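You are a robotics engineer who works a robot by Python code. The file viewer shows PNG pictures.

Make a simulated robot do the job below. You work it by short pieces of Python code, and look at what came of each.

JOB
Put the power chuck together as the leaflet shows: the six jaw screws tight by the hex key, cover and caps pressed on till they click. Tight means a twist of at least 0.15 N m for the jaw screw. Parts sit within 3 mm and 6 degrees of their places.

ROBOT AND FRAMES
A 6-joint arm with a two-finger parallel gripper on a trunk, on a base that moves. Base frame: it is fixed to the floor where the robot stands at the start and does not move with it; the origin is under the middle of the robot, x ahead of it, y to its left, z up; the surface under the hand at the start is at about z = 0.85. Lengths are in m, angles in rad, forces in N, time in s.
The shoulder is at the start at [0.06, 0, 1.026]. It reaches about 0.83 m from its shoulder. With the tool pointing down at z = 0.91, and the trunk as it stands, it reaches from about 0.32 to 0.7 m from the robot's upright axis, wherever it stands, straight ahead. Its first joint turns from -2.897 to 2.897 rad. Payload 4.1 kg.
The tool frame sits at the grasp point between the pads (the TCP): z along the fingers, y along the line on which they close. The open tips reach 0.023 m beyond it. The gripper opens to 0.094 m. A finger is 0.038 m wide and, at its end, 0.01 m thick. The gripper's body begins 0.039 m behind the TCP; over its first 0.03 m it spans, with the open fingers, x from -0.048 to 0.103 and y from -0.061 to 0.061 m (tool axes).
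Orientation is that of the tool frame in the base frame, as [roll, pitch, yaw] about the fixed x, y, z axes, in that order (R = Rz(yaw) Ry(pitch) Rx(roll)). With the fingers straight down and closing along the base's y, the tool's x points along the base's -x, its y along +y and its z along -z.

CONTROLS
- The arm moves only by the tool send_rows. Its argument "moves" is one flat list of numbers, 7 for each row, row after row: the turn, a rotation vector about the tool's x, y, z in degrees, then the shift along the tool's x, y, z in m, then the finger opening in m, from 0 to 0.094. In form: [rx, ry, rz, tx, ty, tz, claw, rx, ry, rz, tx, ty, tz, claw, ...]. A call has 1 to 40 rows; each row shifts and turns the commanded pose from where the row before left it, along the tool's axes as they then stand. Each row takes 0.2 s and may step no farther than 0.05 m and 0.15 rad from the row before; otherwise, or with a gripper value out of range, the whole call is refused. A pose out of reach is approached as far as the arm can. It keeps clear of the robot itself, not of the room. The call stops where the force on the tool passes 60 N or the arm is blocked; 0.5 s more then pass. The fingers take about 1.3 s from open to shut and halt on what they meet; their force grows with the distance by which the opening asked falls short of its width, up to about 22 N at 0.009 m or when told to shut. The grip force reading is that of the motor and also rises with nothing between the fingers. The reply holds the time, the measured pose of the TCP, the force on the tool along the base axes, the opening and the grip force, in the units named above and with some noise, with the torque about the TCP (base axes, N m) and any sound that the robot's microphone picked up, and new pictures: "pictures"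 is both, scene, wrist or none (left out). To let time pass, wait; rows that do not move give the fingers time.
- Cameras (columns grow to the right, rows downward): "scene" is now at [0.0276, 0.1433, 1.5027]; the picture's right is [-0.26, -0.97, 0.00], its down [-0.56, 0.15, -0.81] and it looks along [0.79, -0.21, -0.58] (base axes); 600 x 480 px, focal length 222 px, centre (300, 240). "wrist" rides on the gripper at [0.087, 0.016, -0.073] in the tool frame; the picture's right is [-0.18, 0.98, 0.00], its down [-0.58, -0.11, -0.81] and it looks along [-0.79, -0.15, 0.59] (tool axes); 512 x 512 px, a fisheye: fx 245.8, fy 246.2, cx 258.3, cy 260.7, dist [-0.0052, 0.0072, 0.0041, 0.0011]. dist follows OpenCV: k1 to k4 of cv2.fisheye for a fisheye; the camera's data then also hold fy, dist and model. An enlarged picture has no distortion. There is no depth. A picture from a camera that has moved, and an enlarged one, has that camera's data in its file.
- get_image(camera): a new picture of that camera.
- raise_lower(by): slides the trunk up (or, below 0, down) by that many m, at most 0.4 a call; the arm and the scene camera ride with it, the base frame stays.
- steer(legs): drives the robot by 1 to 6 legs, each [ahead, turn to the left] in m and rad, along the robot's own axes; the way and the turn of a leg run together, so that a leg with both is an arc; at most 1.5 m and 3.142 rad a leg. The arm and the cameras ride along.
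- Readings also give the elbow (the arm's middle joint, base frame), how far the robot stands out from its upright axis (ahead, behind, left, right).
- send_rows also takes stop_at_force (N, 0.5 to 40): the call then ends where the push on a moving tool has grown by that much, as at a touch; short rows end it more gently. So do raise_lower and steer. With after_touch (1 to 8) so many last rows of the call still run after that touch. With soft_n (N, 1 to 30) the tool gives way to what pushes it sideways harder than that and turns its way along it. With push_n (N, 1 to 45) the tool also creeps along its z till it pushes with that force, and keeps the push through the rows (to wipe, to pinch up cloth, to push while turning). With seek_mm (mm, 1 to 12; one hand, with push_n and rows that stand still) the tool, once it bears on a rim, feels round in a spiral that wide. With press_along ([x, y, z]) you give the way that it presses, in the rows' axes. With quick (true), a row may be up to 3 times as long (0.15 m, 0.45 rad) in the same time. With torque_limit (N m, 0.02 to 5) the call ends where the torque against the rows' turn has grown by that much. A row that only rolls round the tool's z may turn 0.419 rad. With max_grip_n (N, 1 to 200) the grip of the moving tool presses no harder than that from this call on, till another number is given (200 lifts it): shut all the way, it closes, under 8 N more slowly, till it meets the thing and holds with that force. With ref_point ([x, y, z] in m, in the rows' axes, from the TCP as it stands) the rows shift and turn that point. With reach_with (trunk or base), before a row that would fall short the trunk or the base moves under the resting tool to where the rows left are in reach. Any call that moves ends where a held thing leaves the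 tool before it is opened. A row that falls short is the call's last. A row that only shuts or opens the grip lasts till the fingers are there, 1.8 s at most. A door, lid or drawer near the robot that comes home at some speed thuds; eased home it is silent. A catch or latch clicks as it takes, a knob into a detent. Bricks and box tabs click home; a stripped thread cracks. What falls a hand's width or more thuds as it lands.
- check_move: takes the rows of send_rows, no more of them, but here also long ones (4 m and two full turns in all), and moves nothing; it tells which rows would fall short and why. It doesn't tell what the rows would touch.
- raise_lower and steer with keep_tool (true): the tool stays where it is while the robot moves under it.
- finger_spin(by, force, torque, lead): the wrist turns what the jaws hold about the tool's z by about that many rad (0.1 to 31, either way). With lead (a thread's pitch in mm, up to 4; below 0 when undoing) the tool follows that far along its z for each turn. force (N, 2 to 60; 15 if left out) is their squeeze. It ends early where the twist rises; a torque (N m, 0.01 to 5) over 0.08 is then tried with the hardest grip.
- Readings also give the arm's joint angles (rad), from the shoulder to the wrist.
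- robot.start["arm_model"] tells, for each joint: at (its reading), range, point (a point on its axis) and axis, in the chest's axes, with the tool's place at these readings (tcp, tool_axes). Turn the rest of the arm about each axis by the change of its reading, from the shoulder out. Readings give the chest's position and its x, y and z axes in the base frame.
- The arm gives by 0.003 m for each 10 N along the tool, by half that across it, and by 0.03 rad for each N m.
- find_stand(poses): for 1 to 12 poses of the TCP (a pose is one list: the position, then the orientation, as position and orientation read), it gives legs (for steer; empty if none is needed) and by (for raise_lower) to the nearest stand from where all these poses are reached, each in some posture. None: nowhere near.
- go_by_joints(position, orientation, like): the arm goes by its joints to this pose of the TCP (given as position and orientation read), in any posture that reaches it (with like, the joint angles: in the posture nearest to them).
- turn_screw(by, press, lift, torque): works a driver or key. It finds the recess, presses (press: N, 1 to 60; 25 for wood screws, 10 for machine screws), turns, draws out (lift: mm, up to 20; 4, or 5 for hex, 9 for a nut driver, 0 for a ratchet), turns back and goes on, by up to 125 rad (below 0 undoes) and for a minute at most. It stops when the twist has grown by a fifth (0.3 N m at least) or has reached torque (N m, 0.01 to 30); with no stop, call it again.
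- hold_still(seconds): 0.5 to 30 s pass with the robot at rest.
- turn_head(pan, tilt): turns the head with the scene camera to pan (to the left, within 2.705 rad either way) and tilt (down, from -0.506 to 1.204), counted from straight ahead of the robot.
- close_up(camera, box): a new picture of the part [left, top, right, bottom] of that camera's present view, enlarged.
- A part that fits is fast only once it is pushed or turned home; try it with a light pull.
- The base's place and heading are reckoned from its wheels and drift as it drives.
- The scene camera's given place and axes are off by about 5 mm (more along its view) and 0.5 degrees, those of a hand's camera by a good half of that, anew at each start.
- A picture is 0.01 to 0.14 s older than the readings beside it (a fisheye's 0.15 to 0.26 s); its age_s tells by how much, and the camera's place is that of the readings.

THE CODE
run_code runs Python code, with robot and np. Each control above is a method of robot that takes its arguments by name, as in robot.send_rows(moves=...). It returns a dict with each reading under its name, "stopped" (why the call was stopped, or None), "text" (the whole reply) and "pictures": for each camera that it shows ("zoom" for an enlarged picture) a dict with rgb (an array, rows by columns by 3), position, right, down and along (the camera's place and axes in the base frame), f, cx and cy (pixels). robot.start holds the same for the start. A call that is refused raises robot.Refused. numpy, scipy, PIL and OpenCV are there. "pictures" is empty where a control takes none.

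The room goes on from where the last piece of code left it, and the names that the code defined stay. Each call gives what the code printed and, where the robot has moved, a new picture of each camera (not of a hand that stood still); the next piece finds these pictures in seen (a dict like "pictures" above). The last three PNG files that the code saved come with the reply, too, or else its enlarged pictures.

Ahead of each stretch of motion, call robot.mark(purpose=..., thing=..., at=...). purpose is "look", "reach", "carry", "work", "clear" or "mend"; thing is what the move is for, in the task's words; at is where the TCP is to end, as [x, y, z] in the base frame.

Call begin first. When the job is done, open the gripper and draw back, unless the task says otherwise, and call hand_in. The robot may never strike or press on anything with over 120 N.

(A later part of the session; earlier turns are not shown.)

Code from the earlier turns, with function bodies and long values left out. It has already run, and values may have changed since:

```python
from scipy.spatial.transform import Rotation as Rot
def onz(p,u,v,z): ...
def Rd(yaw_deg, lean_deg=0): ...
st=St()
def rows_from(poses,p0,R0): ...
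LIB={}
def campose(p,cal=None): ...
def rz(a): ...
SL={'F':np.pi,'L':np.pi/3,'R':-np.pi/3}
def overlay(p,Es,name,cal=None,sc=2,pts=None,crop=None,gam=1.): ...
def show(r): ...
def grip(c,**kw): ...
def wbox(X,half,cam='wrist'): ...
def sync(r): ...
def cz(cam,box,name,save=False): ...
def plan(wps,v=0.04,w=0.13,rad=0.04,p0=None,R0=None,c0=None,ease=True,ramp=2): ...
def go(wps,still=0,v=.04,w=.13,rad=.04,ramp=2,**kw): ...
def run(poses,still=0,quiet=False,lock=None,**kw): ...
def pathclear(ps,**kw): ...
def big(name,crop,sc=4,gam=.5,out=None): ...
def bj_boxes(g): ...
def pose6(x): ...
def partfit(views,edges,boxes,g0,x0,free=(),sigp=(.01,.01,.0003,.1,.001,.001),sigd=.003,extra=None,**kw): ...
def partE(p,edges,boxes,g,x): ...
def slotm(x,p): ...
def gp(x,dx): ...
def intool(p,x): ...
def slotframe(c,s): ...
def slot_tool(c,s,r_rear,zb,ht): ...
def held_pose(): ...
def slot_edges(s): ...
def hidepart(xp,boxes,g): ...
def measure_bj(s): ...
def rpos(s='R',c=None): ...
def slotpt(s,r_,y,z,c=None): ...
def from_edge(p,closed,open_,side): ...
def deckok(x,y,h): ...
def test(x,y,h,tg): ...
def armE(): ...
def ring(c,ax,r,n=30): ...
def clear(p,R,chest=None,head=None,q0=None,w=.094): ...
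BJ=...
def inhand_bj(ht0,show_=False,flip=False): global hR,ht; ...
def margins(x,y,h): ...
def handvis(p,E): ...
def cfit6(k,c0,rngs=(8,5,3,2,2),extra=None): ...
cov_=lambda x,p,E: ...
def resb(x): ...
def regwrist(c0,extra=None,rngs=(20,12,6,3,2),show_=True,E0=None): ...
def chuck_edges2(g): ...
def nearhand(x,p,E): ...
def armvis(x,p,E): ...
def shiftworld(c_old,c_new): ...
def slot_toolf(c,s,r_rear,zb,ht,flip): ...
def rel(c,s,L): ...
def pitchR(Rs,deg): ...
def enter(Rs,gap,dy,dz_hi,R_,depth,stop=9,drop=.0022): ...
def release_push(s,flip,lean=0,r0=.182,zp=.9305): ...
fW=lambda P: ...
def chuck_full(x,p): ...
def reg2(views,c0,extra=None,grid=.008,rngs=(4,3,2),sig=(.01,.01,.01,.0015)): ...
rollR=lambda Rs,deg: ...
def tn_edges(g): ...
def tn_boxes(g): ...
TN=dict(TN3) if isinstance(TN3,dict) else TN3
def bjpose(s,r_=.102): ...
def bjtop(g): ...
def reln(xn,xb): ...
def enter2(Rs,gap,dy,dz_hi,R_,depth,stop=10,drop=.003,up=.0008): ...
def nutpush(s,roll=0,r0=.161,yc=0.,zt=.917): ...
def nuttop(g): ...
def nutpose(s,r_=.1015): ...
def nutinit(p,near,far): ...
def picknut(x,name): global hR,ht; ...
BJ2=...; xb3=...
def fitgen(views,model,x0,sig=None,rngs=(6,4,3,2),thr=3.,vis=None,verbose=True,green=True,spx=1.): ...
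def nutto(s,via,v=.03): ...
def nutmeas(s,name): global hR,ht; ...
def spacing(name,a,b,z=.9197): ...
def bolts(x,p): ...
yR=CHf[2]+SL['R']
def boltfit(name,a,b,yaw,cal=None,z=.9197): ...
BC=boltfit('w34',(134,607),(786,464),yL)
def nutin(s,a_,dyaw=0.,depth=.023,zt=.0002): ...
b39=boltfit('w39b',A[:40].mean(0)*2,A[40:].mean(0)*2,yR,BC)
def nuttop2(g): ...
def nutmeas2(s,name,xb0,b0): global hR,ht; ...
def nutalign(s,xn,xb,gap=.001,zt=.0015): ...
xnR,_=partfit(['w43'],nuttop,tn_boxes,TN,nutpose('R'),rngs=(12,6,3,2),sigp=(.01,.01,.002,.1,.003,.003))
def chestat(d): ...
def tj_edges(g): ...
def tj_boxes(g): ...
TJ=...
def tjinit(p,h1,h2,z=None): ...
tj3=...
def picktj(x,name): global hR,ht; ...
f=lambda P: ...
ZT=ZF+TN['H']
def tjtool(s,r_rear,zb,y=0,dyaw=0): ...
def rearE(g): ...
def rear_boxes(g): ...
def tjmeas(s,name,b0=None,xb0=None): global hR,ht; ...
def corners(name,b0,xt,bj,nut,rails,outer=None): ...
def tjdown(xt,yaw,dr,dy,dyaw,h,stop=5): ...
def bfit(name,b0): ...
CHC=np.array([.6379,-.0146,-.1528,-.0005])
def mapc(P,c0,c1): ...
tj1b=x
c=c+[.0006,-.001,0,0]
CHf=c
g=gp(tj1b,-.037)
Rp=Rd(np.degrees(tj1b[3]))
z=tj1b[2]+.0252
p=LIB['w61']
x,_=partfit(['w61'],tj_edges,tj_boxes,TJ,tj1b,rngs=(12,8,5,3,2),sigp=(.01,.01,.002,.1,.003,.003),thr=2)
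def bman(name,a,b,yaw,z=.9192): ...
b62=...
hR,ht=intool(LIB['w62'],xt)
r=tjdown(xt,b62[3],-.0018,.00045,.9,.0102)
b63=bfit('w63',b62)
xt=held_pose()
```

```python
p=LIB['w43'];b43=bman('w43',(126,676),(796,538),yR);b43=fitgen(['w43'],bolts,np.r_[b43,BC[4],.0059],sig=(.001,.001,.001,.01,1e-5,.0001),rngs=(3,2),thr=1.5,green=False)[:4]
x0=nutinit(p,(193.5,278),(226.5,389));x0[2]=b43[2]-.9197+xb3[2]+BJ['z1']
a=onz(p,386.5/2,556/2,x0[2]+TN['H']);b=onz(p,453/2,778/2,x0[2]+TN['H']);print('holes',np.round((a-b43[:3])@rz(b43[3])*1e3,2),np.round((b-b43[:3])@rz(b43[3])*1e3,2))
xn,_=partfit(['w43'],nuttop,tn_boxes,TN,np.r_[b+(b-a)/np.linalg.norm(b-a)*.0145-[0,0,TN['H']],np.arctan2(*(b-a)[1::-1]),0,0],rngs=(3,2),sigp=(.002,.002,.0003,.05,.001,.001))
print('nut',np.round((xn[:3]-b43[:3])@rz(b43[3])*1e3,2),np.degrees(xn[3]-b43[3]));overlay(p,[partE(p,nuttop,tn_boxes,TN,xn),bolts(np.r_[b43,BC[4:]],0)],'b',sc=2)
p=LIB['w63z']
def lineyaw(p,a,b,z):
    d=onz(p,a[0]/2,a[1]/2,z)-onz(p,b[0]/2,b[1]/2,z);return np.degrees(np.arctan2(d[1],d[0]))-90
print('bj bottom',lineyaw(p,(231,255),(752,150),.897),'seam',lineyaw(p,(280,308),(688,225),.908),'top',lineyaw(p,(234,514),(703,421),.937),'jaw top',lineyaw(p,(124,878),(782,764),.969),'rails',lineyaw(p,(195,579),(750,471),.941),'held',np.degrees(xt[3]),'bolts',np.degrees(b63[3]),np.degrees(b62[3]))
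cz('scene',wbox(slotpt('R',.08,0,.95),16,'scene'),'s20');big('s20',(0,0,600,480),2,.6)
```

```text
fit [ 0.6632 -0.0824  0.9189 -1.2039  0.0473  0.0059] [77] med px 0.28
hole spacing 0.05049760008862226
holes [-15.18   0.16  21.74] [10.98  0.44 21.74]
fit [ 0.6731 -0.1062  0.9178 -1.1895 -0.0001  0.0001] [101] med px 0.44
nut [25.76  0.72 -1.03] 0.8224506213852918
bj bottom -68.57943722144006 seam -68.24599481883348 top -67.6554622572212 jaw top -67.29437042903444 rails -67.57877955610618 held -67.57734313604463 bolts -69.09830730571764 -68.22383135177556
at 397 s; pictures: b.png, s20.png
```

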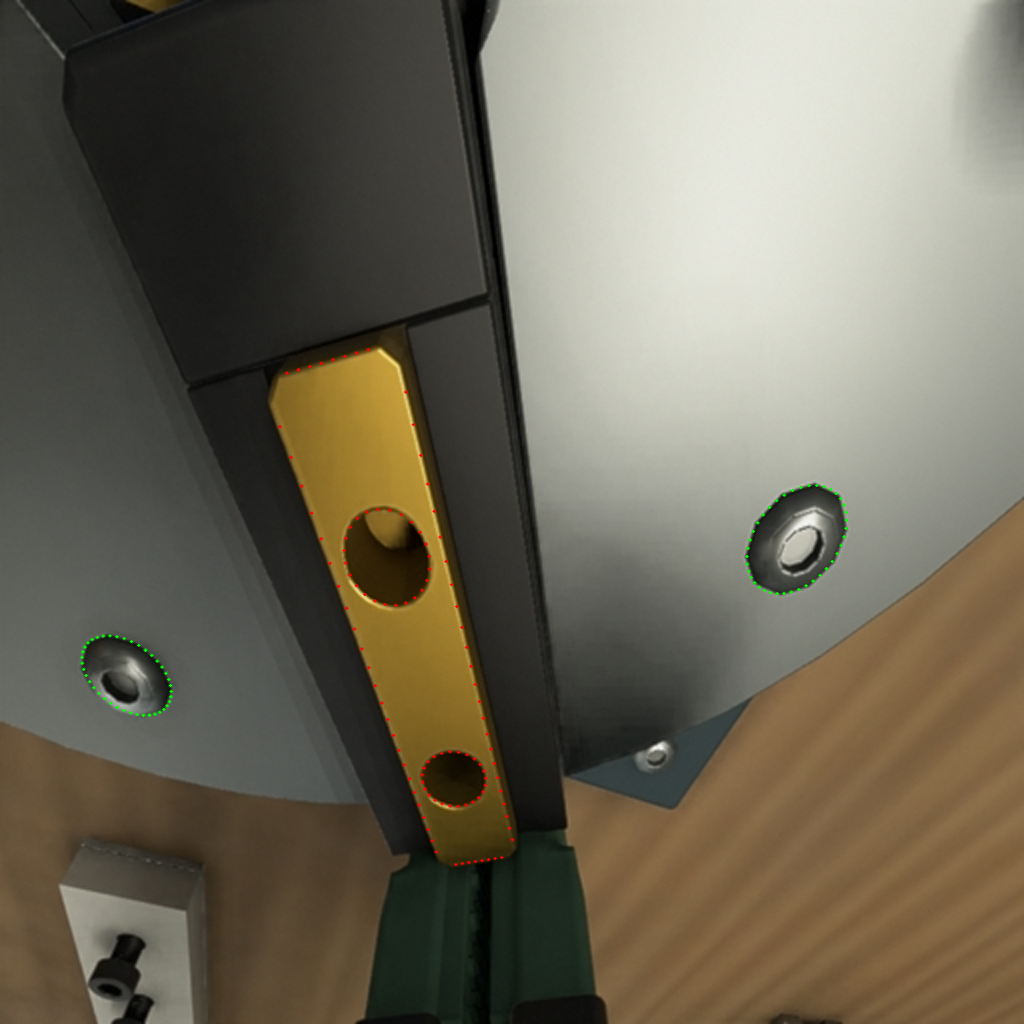

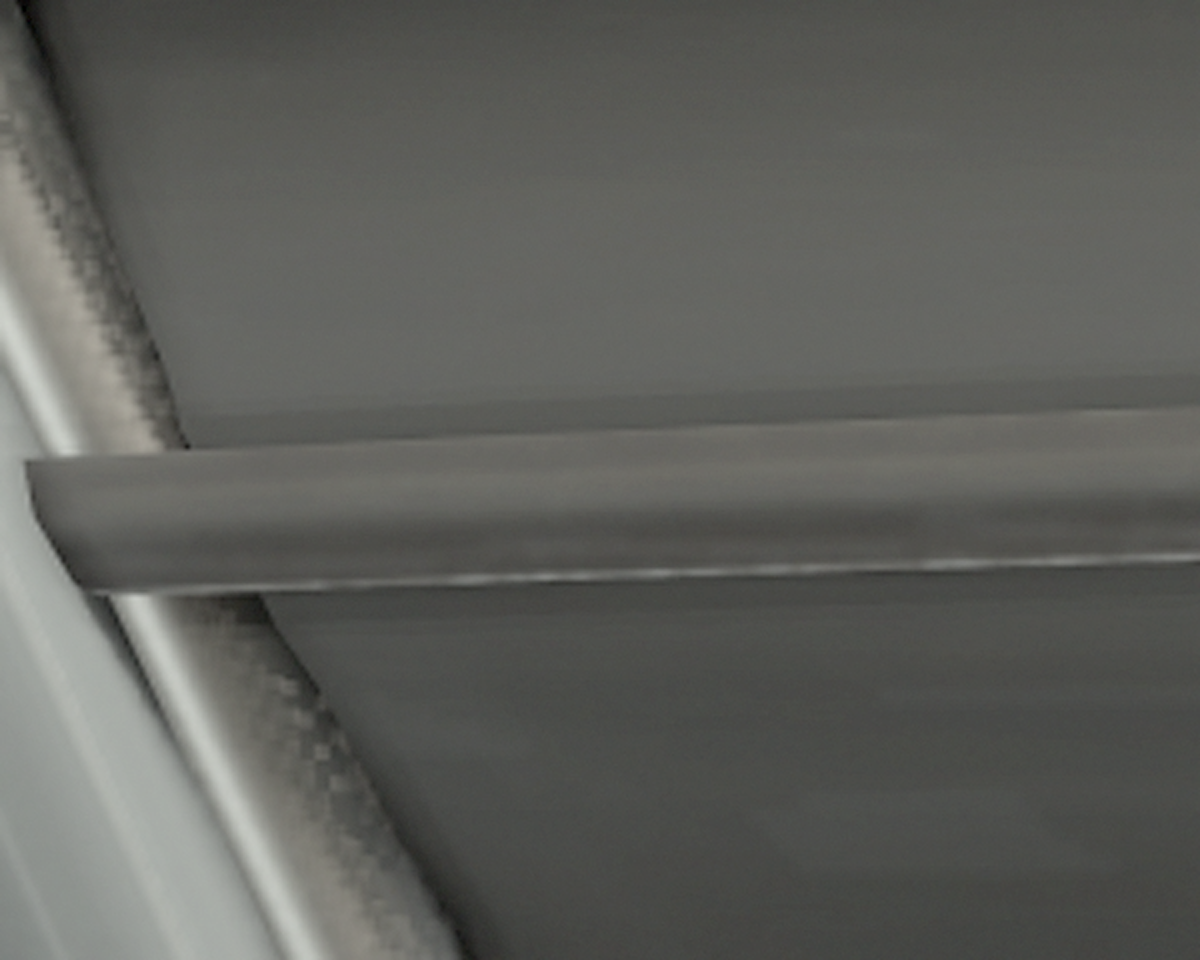

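```python
Rb=rz(np.radians(-68.4));Rt,tt=pose6(held_pose());c0=st.cp.copy();R0=st.cR.copy();ps=[]
for t in list(np.linspace(.15,1,7))+[1,1]:
    dR=rz(np.radians(-.9*t));ps.append((tt+Rb@[0,.0004*t,0]-dR@(tt-c0),dR@R0,0.))
robot.mark(purpose='work',thing='top jaw',at=list(c0+[0,0,-.0043]))
r=run(ps,push_n=3);print((st.m-c0)@Rb);r=robot.hold_still(seconds=.5);show(r)
cz('wrist',[150,60,350,260],'w64');cz('wrist',[195,95,305,205],'w64z');big('w64z',(0,0,512,512),2,.5)
```

```text
t 399.5 p [ 0.6645 -0.0684  0.9616] yaw 291.86 z-axis [ 0.0033 -0.0047 -1.    ] F [-0.1, 0.1, -1.3] T [0.0, 0.05, 0.02] w 0.0321 gf 22.0  
   > mean force: [-0.03, 0.28, -1.8]
   cam-cmd [ 0.  -2.5 -4.7] tcp-cmd [ 1.  -0.4 -4.2] deg [-0.12  0.19  0.24] q [1.299, 0.424, 0.0, 2.246, 0.0, 0.466, -2.775] chest z 1.1527
[ 0.0016  0.0009 -0.0045]
t 400.0 p [ 0.6645 -0.0684  0.9616] yaw 291.86 z-axis [ 0.0033 -0.0047 -1.    ] F [-0.3, 0.1, -1.0] T [0.01, 0.04, -0.02] w 0.0321 gf 22.1  
   > mean force: [-0.05, -0.41, -1.65]
at 400 s; pictures: scene, wrist, w64z.png
```

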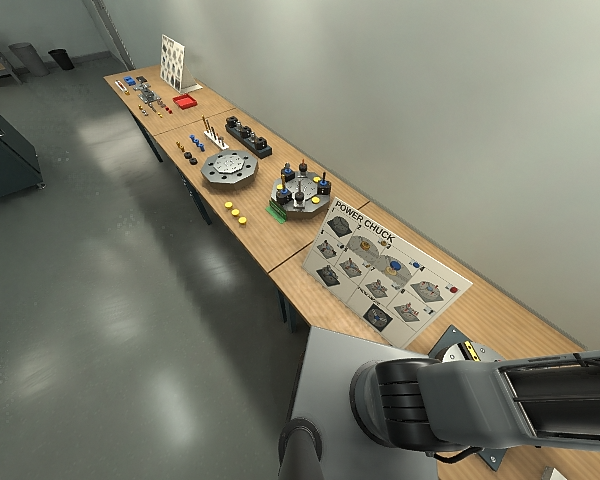

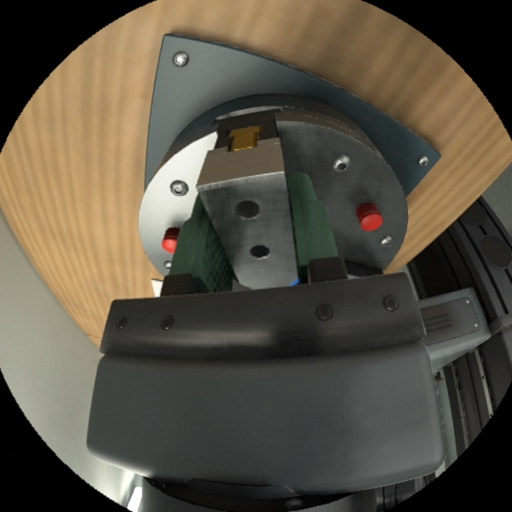

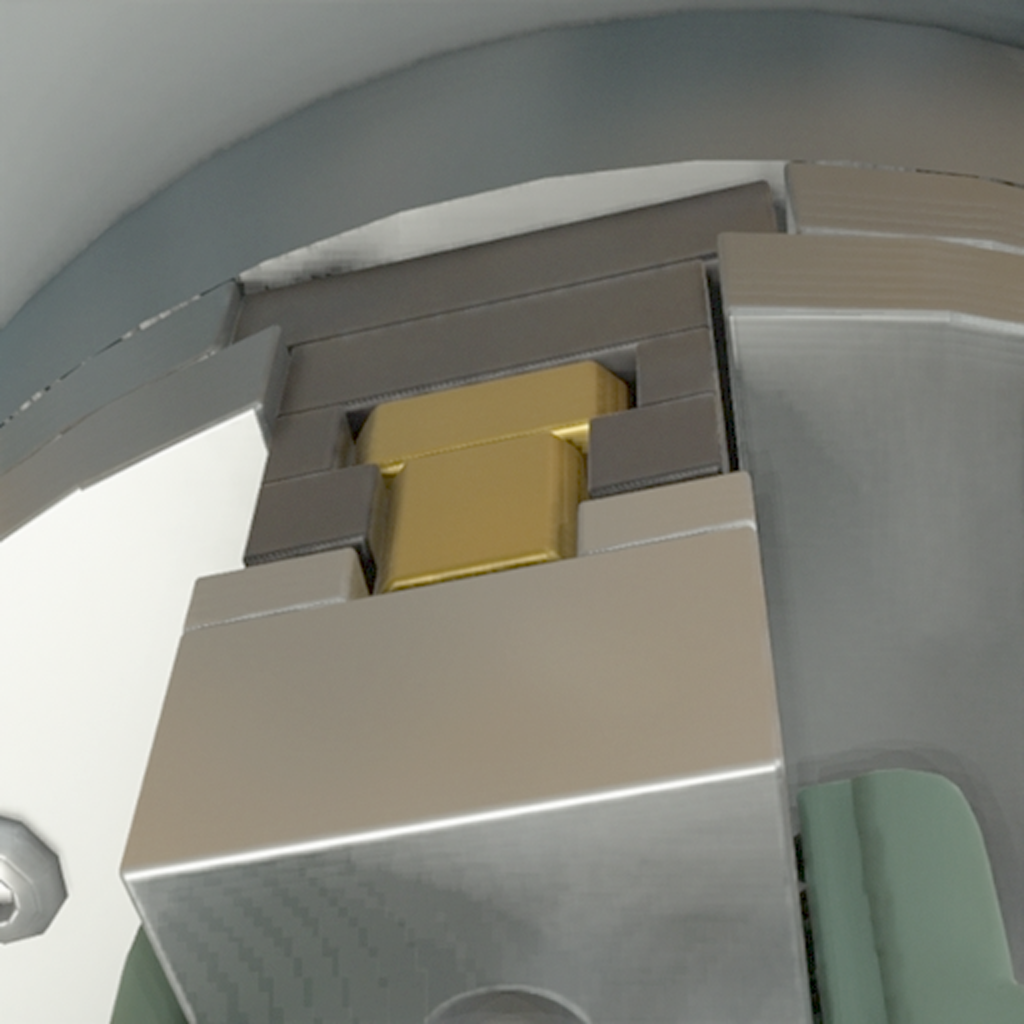

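```python
a=st.cp+[0,0,-.0009]
r=run([(a,st.cR,0.),(a,st.cR,0.)],quiet=True);show(r)
robot.mark(purpose='clear',thing='top jaw',at=list(st.cp+[0,0,.05]))
r=grip(.05,quiet=True);r=robot.hold_still(seconds=.5);sync(r);st.claw=.05
cz('wrist',[150,60,350,260],'w65');cz('wrist',[195,95,305,205],'w65z');big('w65z',(0,0,512,512),2,.5)
xtR,_=partfit(['w65','w65z'],tj_edges,tj_boxes,TJ,held_pose(),rngs=(8,5,3,2),sigp=(.002,.002,.002,.02,.002,.002),thr=2)
print((xtR[:3]-slotframe(CHf,'R')[1])@slotframe(CHf,'R')[0])
tj3b=np.r_[mapc(tj3[:3],CHC,CHf),tj3[3]+CHf[2]-CHC[2],0,0];g3=gp(tj3b,-.037)
for nm,Rp in (('rear',Rd(np.degrees(tj3b[3]))),('nose',Rd(np.degrees(tj3b[3])+180))):
    print(nm,clear(np.r_[g3,.876],Rp,w=.05),clear(np.r_[g3,.922],Rp,w=.06)[:3])
```

```text
t 400.5 p [ 0.6645 -0.0684  0.9607] yaw 291.83 z-axis [ 0.0038 -0.0014 -1.    ] F [-0.1, 0.7, -0.1] T [0.03, 0.01, 0.01] w 0.0321 gf 22.0  
fit [ 0.6771 -0.1018  0.9366 -1.1945 -0.0044  0.0025] [146, 70] med px 0.26
[ 0.1001 -0.      0.9371]
rear (0.035, 'fore', 0.0, array([-0.065 ,  1.1242,  0.    ,  1.1918,  0.    ,  0.8255, -0.584 ])) (0.058, 'fore', 0.0)
nose (0.035, 'fore', 0.0, array([-0.0651,  1.1242,  0.    ,  1.1919,  0.    ,  0.8254,  2.5576])) (0.058, 'fore', 0.0)
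at 402 s; pictures: scene, wrist, w65z.png
```

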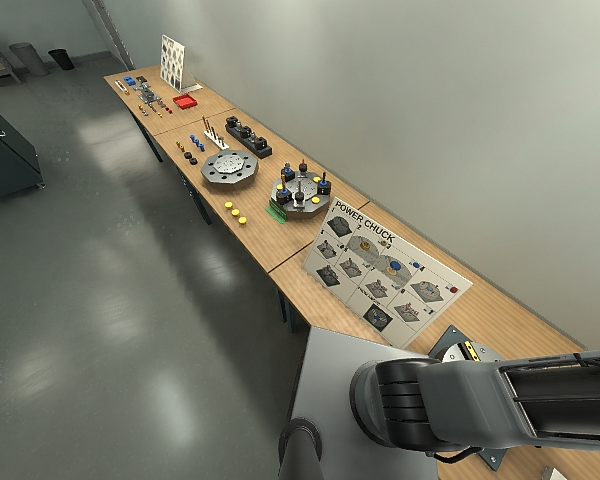

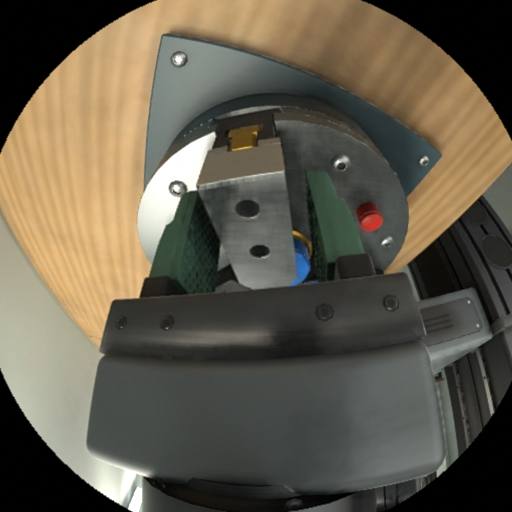

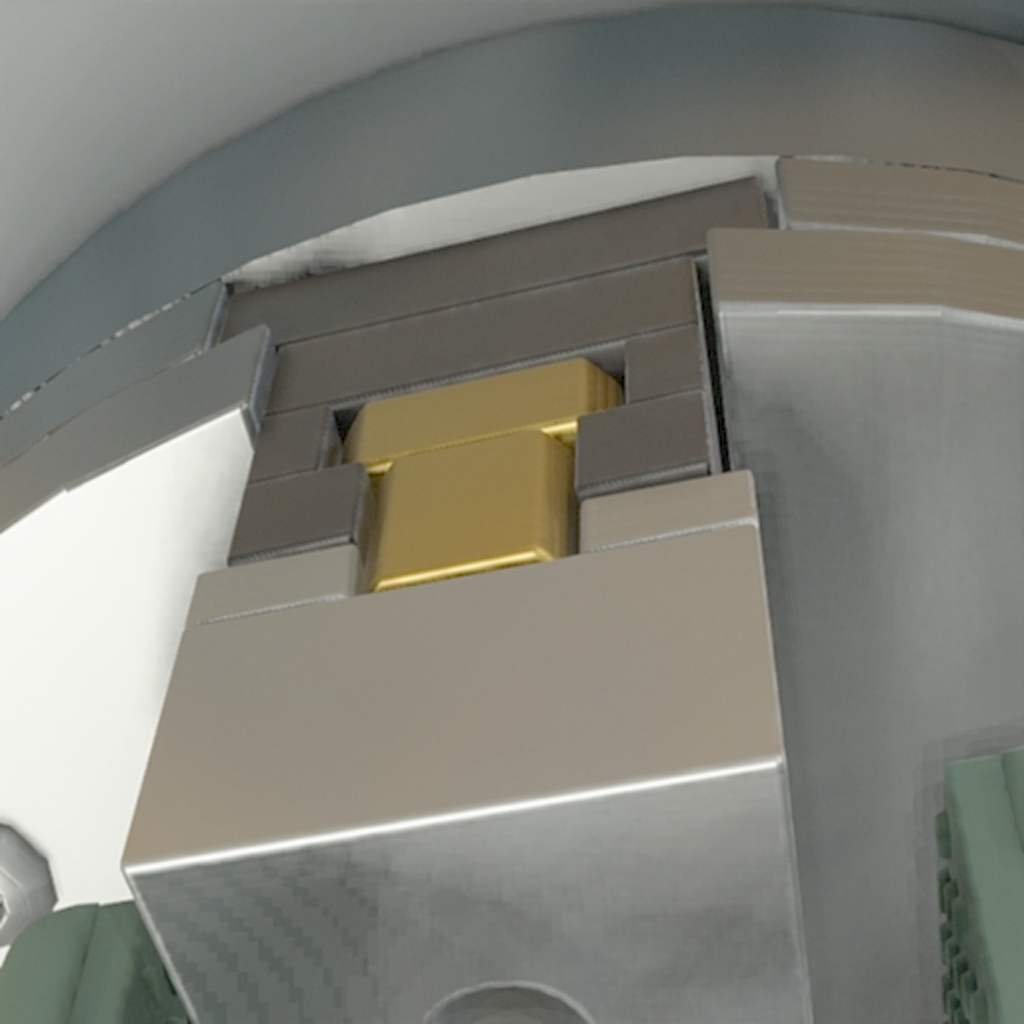

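```python
cz('wrist',[110,20,440,300],'rC')
c=reg2(['rC'],CHf,grid=.004);overlay(LIB['rC'],[chuck_full(c,LIB['rC'])],'a',sc=2)
if np.linalg.norm(c[:2]-CHf[:2])<.004: shiftworld(CHf,c);CHf=np.r_[c[:3],-.0005]
tj3b=np.r_[mapc(tj3[:3],CHC,CHf),tj3[3]+CHf[2]-CHC[2],0,0];g3=gp(tj3b,-.037);Rp=Rd(np.degrees(tj3b[3]))
wps=[(st.cp+[0,0,.045],),([.84,.04,1.0],Rd(280),.06),([.91,.28,.985],Rd(260),.06),([g3[0],g3[1]-.02,.95],Rp,.06),([g3[0],g3[1],.922],Rp,.06)]
ps=plan(wps,v=.04,w=.13,rad=.05);pathclear(ps);print(len(ps))
print([round(p[2],3) for p,R,c_ in ps[:6]],[np.round(np.linalg.norm(p[:2]-st.cp[:2]),3) for p,R,c_ in ps[:6]])
```

```text
fit [ 0.6384 -0.0064 -0.1371  0.0006] [207] med px 0.29
min clearance (0.059, 'fore') ik err 0.0 end q [-0.08  1.02  0.    1.25  0.    0.88 -0.58]
21
[np.float64(0.974), np.float64(0.992), np.float64(1.004), np.float64(1.004), np.float64(1.003), np.float64(1.002)] [np.float64(0.0), np.float64(0.002), np.float64(0.027), np.float64(0.069), np.float64(0.107), np.float64(0.145)]
at 402 s; pictures: a.png
```

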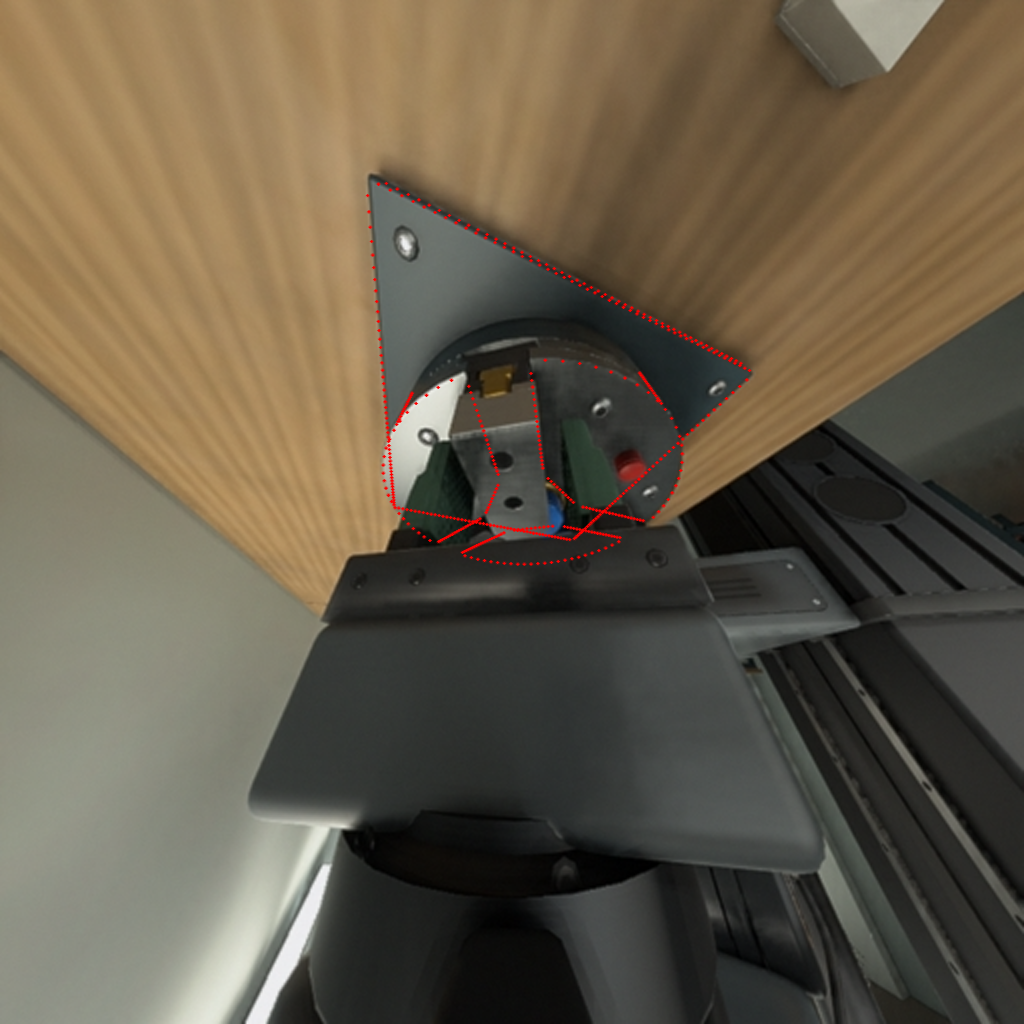

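```python
CHf[2]=-.142
wps[0]=(st.cp+[0,0,.055],);ps=plan(wps,v=.04,w=.13,rad=.03)
robot.mark(purpose='reach',thing='top jaw',at=[g3[0],g3[1],.876])
r=run(ps,still=2)
cz('wrist',[150,30,380,260],'w66');p=LIB['w66']
x,_=partfit(['w66'],tj_edges,tj_boxes,TJ,tj3b,rngs=(25,18,12,8,5,3,2),sigp=(.01,.01,.001,.1,.001,.001),thr=2)
overlay(p,[partE(p,tj_edges,tj_boxes,TJ,x)],'w66',sc=2)
cz('scene',wbox(np.r_[CHf[:2],.92],75,'scene'),'s21',save=True);
```

```text
t 406.6 p [0.9109 0.4837 0.9225] yaw 244.81 z-axis [ 0.0071  0.0003 -1.    ] F [-0.8, 0.4, -0.1] T [-0.02, 0.01, -0.01] w 0.06 gf 0.1  
   > mean force: [-0.01, 0.3, -0.55]
   cam-cmd [0.2 0.8 0.3] tcp-cmd [0.3 0.8 1. ] deg [ 0.02 -0.41 -0.03] q [-0.075, 1.014, 0.0, 1.253, -0.005, 0.869, -0.578] chest z 1.1527
fit [ 0.9007  0.4442  0.8507 -2.0229 -0.0001  0.0002] [193] med px 0.25
at 407 s; pictures: scene, wrist, w66.png, s21.png
```

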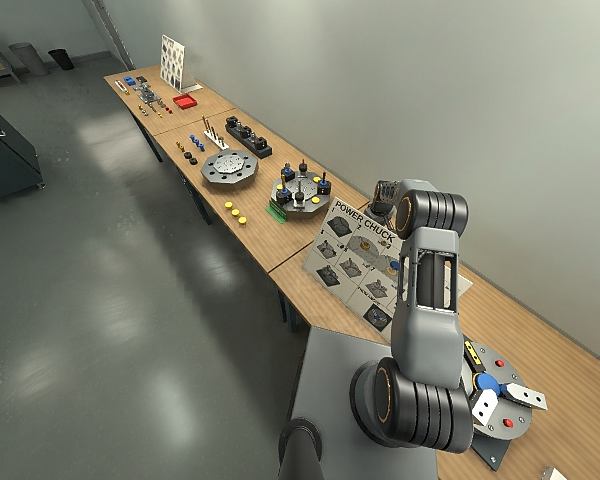

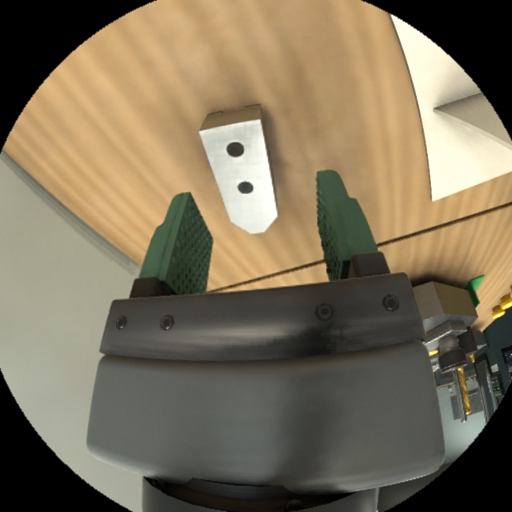

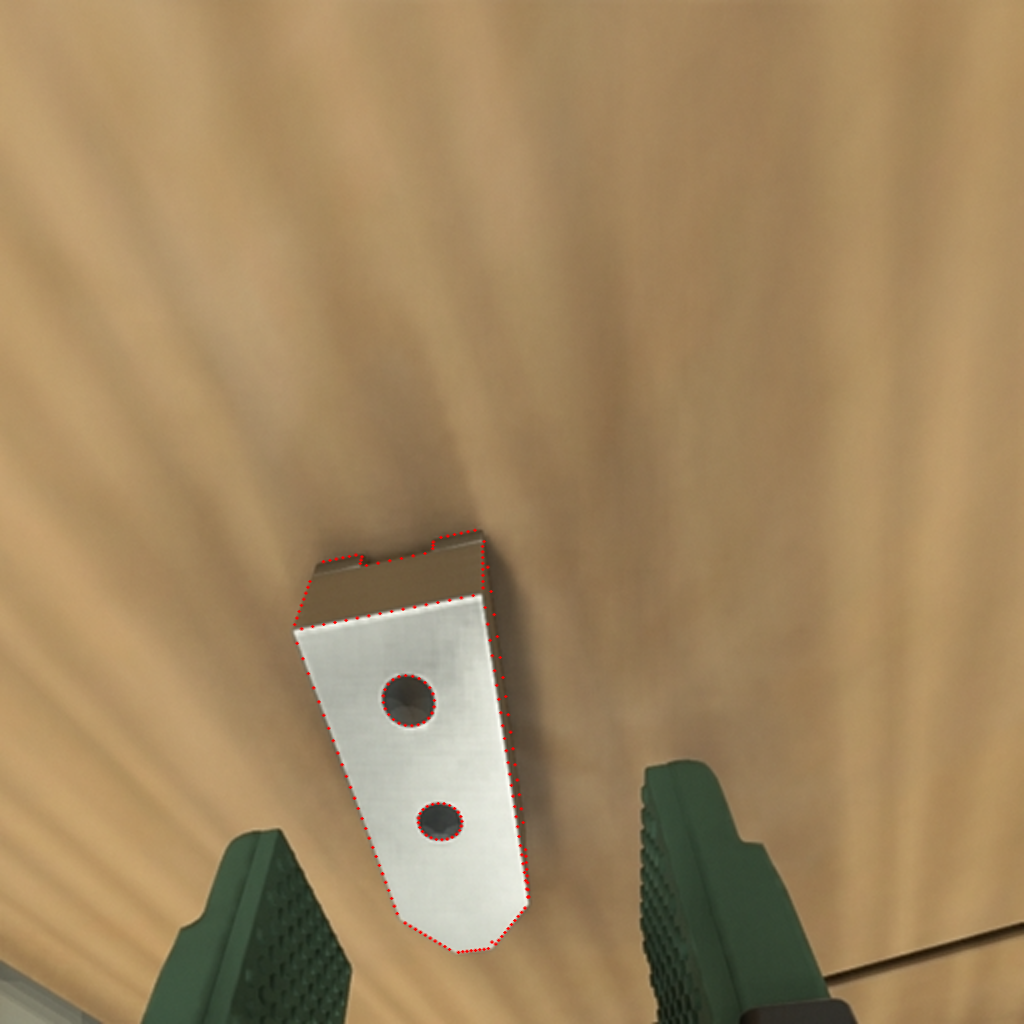

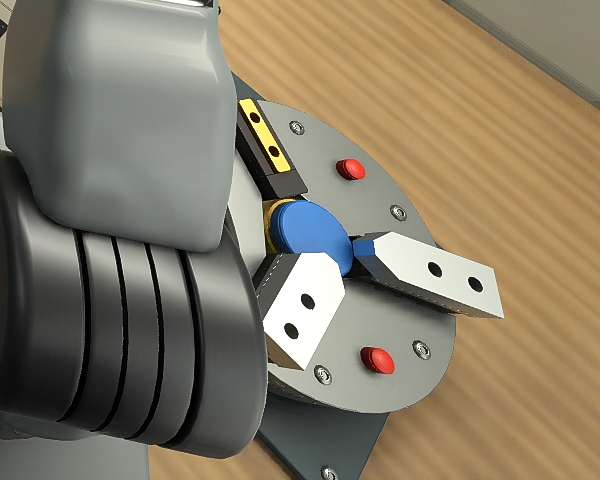

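```python
CHf[2]=-.146;r=picktj(x,'w67')
if abs(r['gripper_width']-.032)<.001 and abs(ht[2]-.0253)<.002:
    pF,RF=tjtool('L',.1022,ZT+.005,0.0007)
    wps=[(st.cp+[0,-.006,.03],Rd(240)),([.91,.33,.955],Rd(165)),([.875,.16,.985],Rd(90)),([.75,.065,.99],Rd(58)),(pF+[.012,.008,.008],RF),(pF,RF)]
    ps=plan([(st.cp+[0,0,.005],)],v=.003,ramp=1);ps+=plan(wps,p0=ps[-1][0],v=.02,w=.12,rad=.04,ramp=2);pathclear(ps);print(len(ps))
    mc=min(clear(p,R,w=.032)[0] for p,R,c_ in ps);print(mc)
    if mc>.018:
        robot.mark(purpose='carry',thing='top jaw',at=list(pF+[0,0,-.0095]))
        r=run(ps,still=3)
        cz('wrist',[150,60,350,260],'w68');cz('wrist',[195,95,305,205],'w68z');big('w68z',(0,0,512,512),2,.5)
        b68=bfit('w68',np.r_[slotpt('L',.0745,0,.9192),CHf[2]+SL['L']]);overlay(LIB['w68'],[bolts(np.r_[b68,BC[4:]],0),partE(LIB['w68'],tj_edges,tj_boxes,TJ,held_pose())],'a',sc=2,gam=.6)
```

```text
t 409.5 p [0.9172 0.477  0.8757] yaw 243.92 z-axis [ 0.0061  0.0004 -1.    ] F [0.4, -0.2, -0.4] T [0.01, 0.04, 0.0] w 0.0321 gf 22.0  
   > mean force: [0.32, -0.23, 0.2]
fit [ 0.9013  0.444   0.8504 -2.0257 -0.0013  0.0018] [108] med px 0.2
[ 0.0367 -0.      0.0251] [179.6271   0.0725  -0.0189]
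min clearance (0.04, 'fore') ik err 0.0 end q [ 0.99  0.28  0.    2.45 -0.    0.42  1.73]
40
0.04
t 412.9 p [0.9127 0.3659 0.9438] yaw 183.96 z-axis [ 0.0037  0.0044 -1.    ] F [-0.2, -0.1, 0.6] T [0.0, -0.02, 0.0] w 0.0 gf 17.2 STOP: stopped in row 15: the held thing left the tool; the commanded pose is now the measured one
   cam-cmd [234.5 320.8 -28.2] tcp-cmd [233.5 320.4 -27.2] deg [  0.18  -0.78 132.35] q [0.126, 0.831, 0.0, 1.539, 0.007, 0.768, 0.276] chest z 1.1528
numpy/_core/fromnumeric.py:3860: RuntimeWarning: Mean of empty slice.
  return _methods._mean(a, axis=axis, dtype=dtype,
numpy/_core/_methods.py:144: RuntimeWarning: invalid value encountered in scalar divide
  ret = ret.dtype.type(ret / rcount)
fit [0.6847 0.052  0.9192 0.9012 0.0473 0.0059] [0] med px nan
at 413 s; pictures: scene, wrist, w67.png, w68z.png, a.png
```

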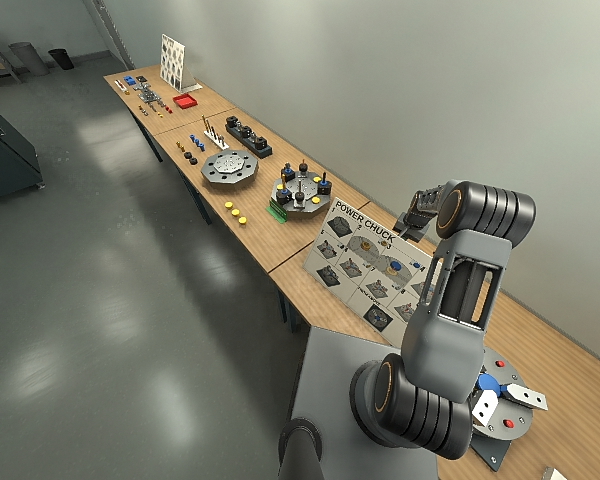

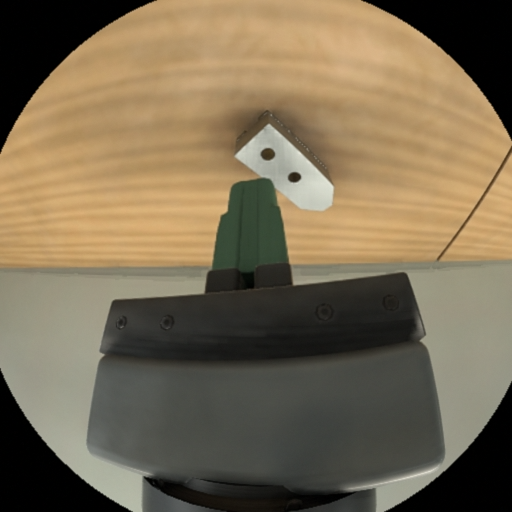

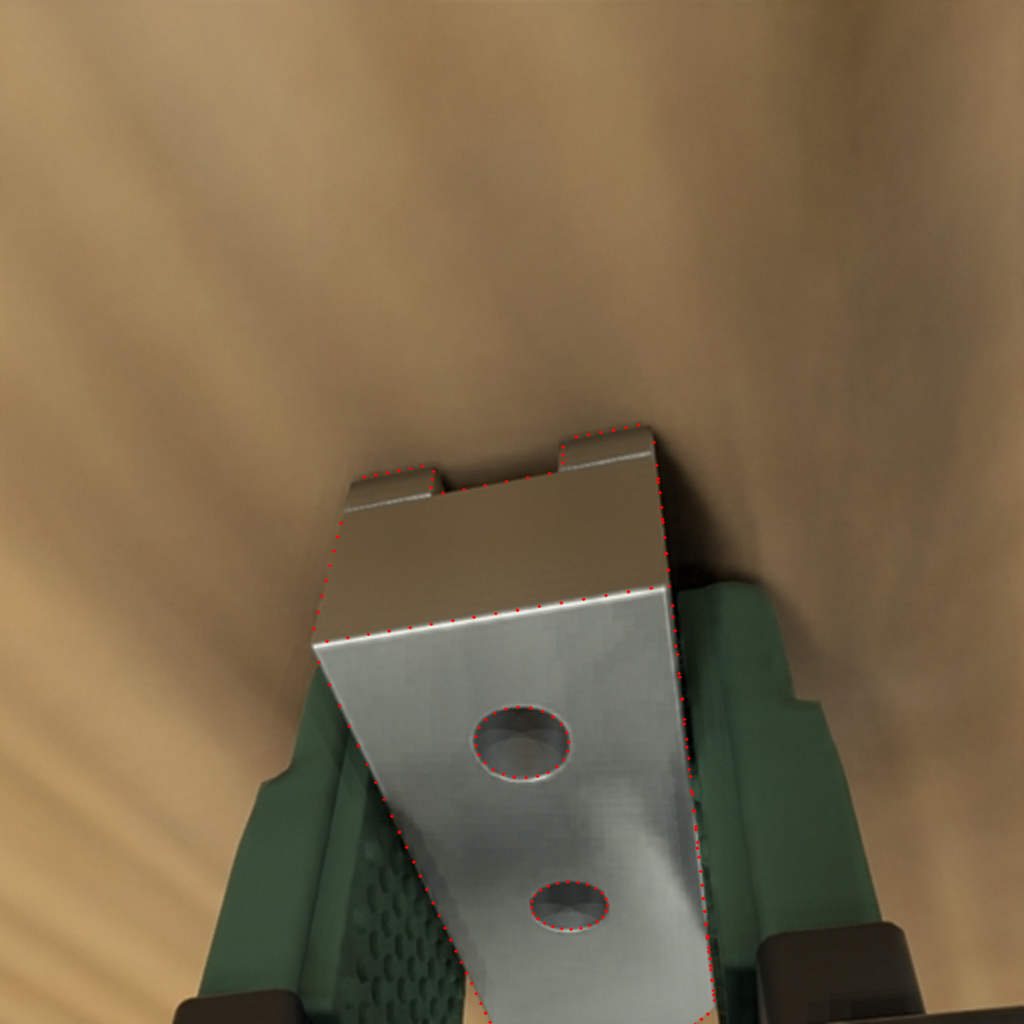

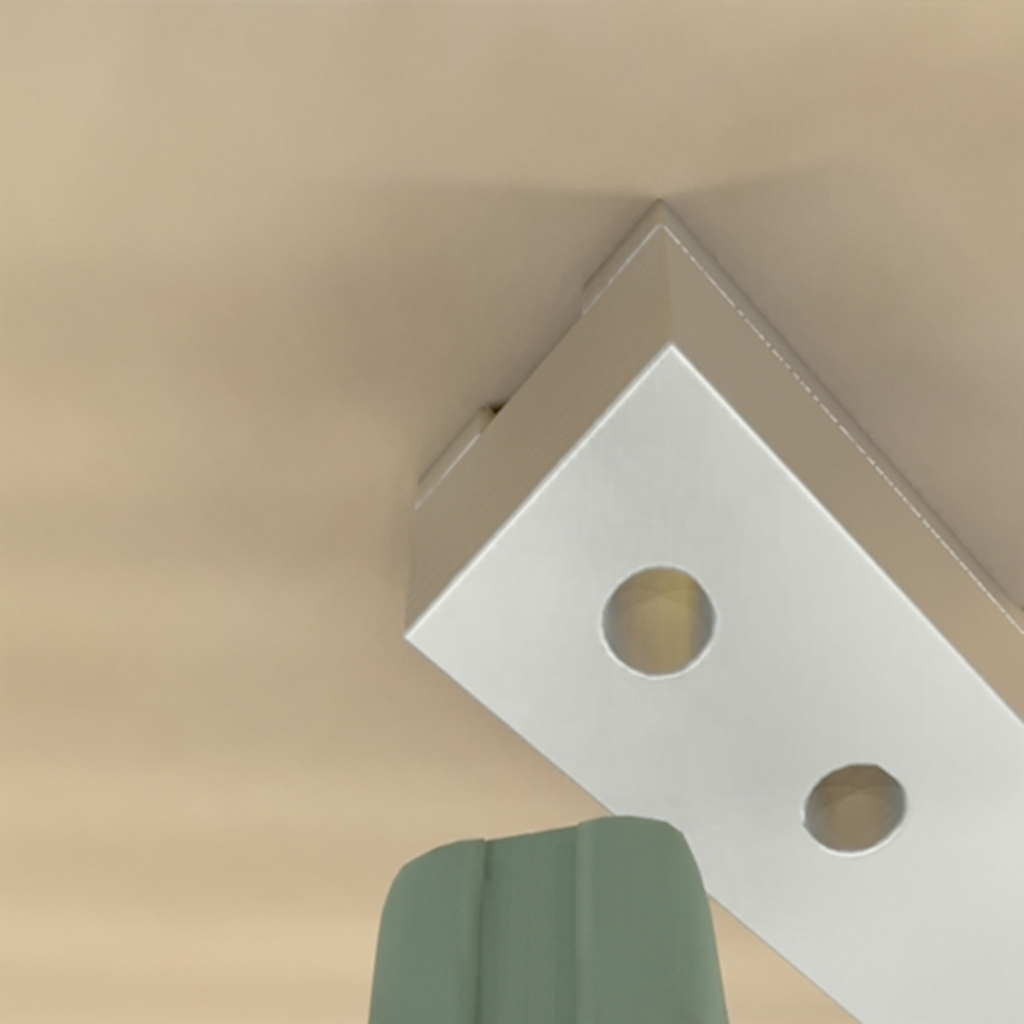

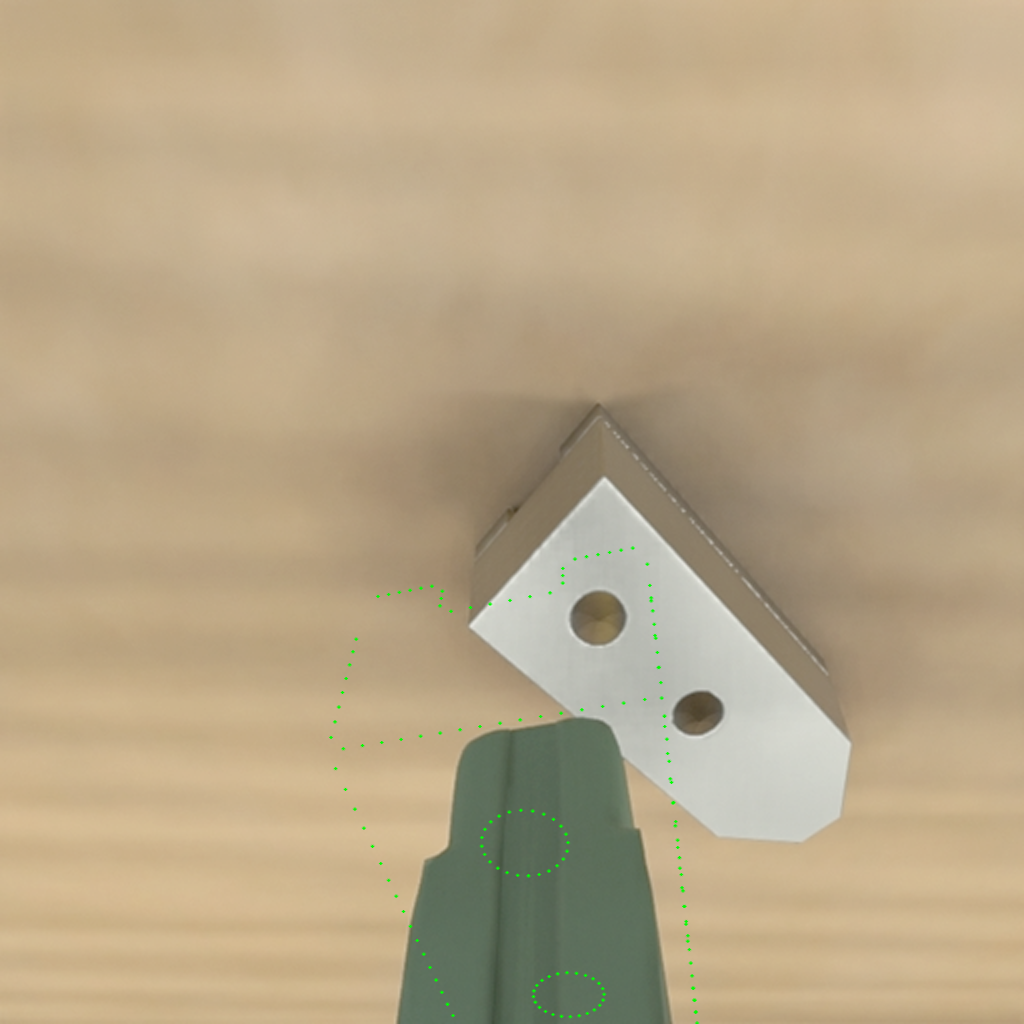

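```python
print(r['text'])
print(np.round(np.array(rows_from(ps[:16],ps[0][0],ps[0][1])).reshape(-1,7),4))
r=robot.hold_still(seconds=.5);sync(r)
p=cz('wrist',[200,80,360,240],'w69')
p=LIB['w68'];x0=tjinit(p,(299,309),(349,356.5))
x,_=partfit(['w69'],tj_edges,tj_boxes,TJ,x0,rngs=(8,5,3,2),sigp=(.01,.01,.001,.1,.001,.001),thr=2);p=LIB['w69']
overlay(p,[partE(p,tj_edges,tj_boxes,TJ,x)],'w69',sc=2);print(gp(x,-.037),np.degrees(x[3]))
```

```text
t: 412.9
position: [0.9122, 0.3657, 0.9443]
orientation: [3.136, 0.0, -3.072]
contact_force: [-0.2, -0.1, 0.6]
torque: [0.0, -0.02, 0.0]
gripper_width: 0.0
gripper_force: 17.2
joint angles: [0.126, 0.831, 0.0, 1.539, 0.007, 0.768, 0.276]
elbow: [0.6684, 0.2754, 1.3357]
joints allow a turn about the tool's z of: [2.618, -3.142]
trunk travel left (down, up): [-0.583, 0.007]
robot x, y, heading: [0.3769, 0.1603, 0.474]
stands out: [0.623, 0.264, 0.295, 0.268]
chest position: [0.3747, 0.1597, 1.1528]
chest axes: [[0.8889, 0.458, -0.0003], [-0.458, 0.8889, -0.0003], [0.0001, 0.0004, 1.0]]
head pan, tilt: [0.248, 0.948]
stopped in row 15: the held thing left the tool; the commanded pose is now the measured one
[[ 0.      0.      0.      0.      0.      0.      0.    ]
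 [ 0.      0.      0.     -0.     -0.     -0.0025  0.    ]
 [ 0.      0.      0.     -0.     -0.     -0.0012  0.    ]
 [-0.0257  0.0143  1.0431  0.0014 -0.0007 -0.0065  0.    ]
 [-0.0514  0.0287  2.0863  0.0021 -0.0011 -0.0085  0.    ]
 [-0.0219  0.0135  5.7636  0.0056 -0.0028 -0.0071  0.    ]
 [ 0.      0.      6.8455  0.01   -0.0063 -0.0072  0.    ]
 [ 0.      0.      6.8455  0.0134 -0.0108 -0.0073  0.    ]
 [ 0.      0.      6.8455  0.0102 -0.0104 -0.0051  0.    ]
 [ 0.      0.      6.8455  0.0078 -0.0102 -0.0045  0.    ]
 [ 0.      0.      6.8455  0.0066 -0.0111 -0.0045  0.    ]
 [ 0.      0.      6.8455  0.0052 -0.0118 -0.0045  0.    ]
 [ 0.      0.      6.8455  0.0038 -0.0123 -0.0045  0.    ]
 [ 0.      0.      6.8455  0.0025 -0.0134 -0.0047  0.    ]
 [ 0.      0.      6.8455  0.0013 -0.014  -0.0044  0.    ]
 [ 0.      0.      6.8455  0.     -0.0141 -0.0039  0.    ]]
hole spacing 0.025657941361405097
fit [ 0.8952  0.3634  0.8496 -2.4499 -0.     -0.0001] [33] med px 0.58
[0.9237 0.387 ] -140.36725404246167
at 413 s; pictures: scene, wrist, w69.png
```

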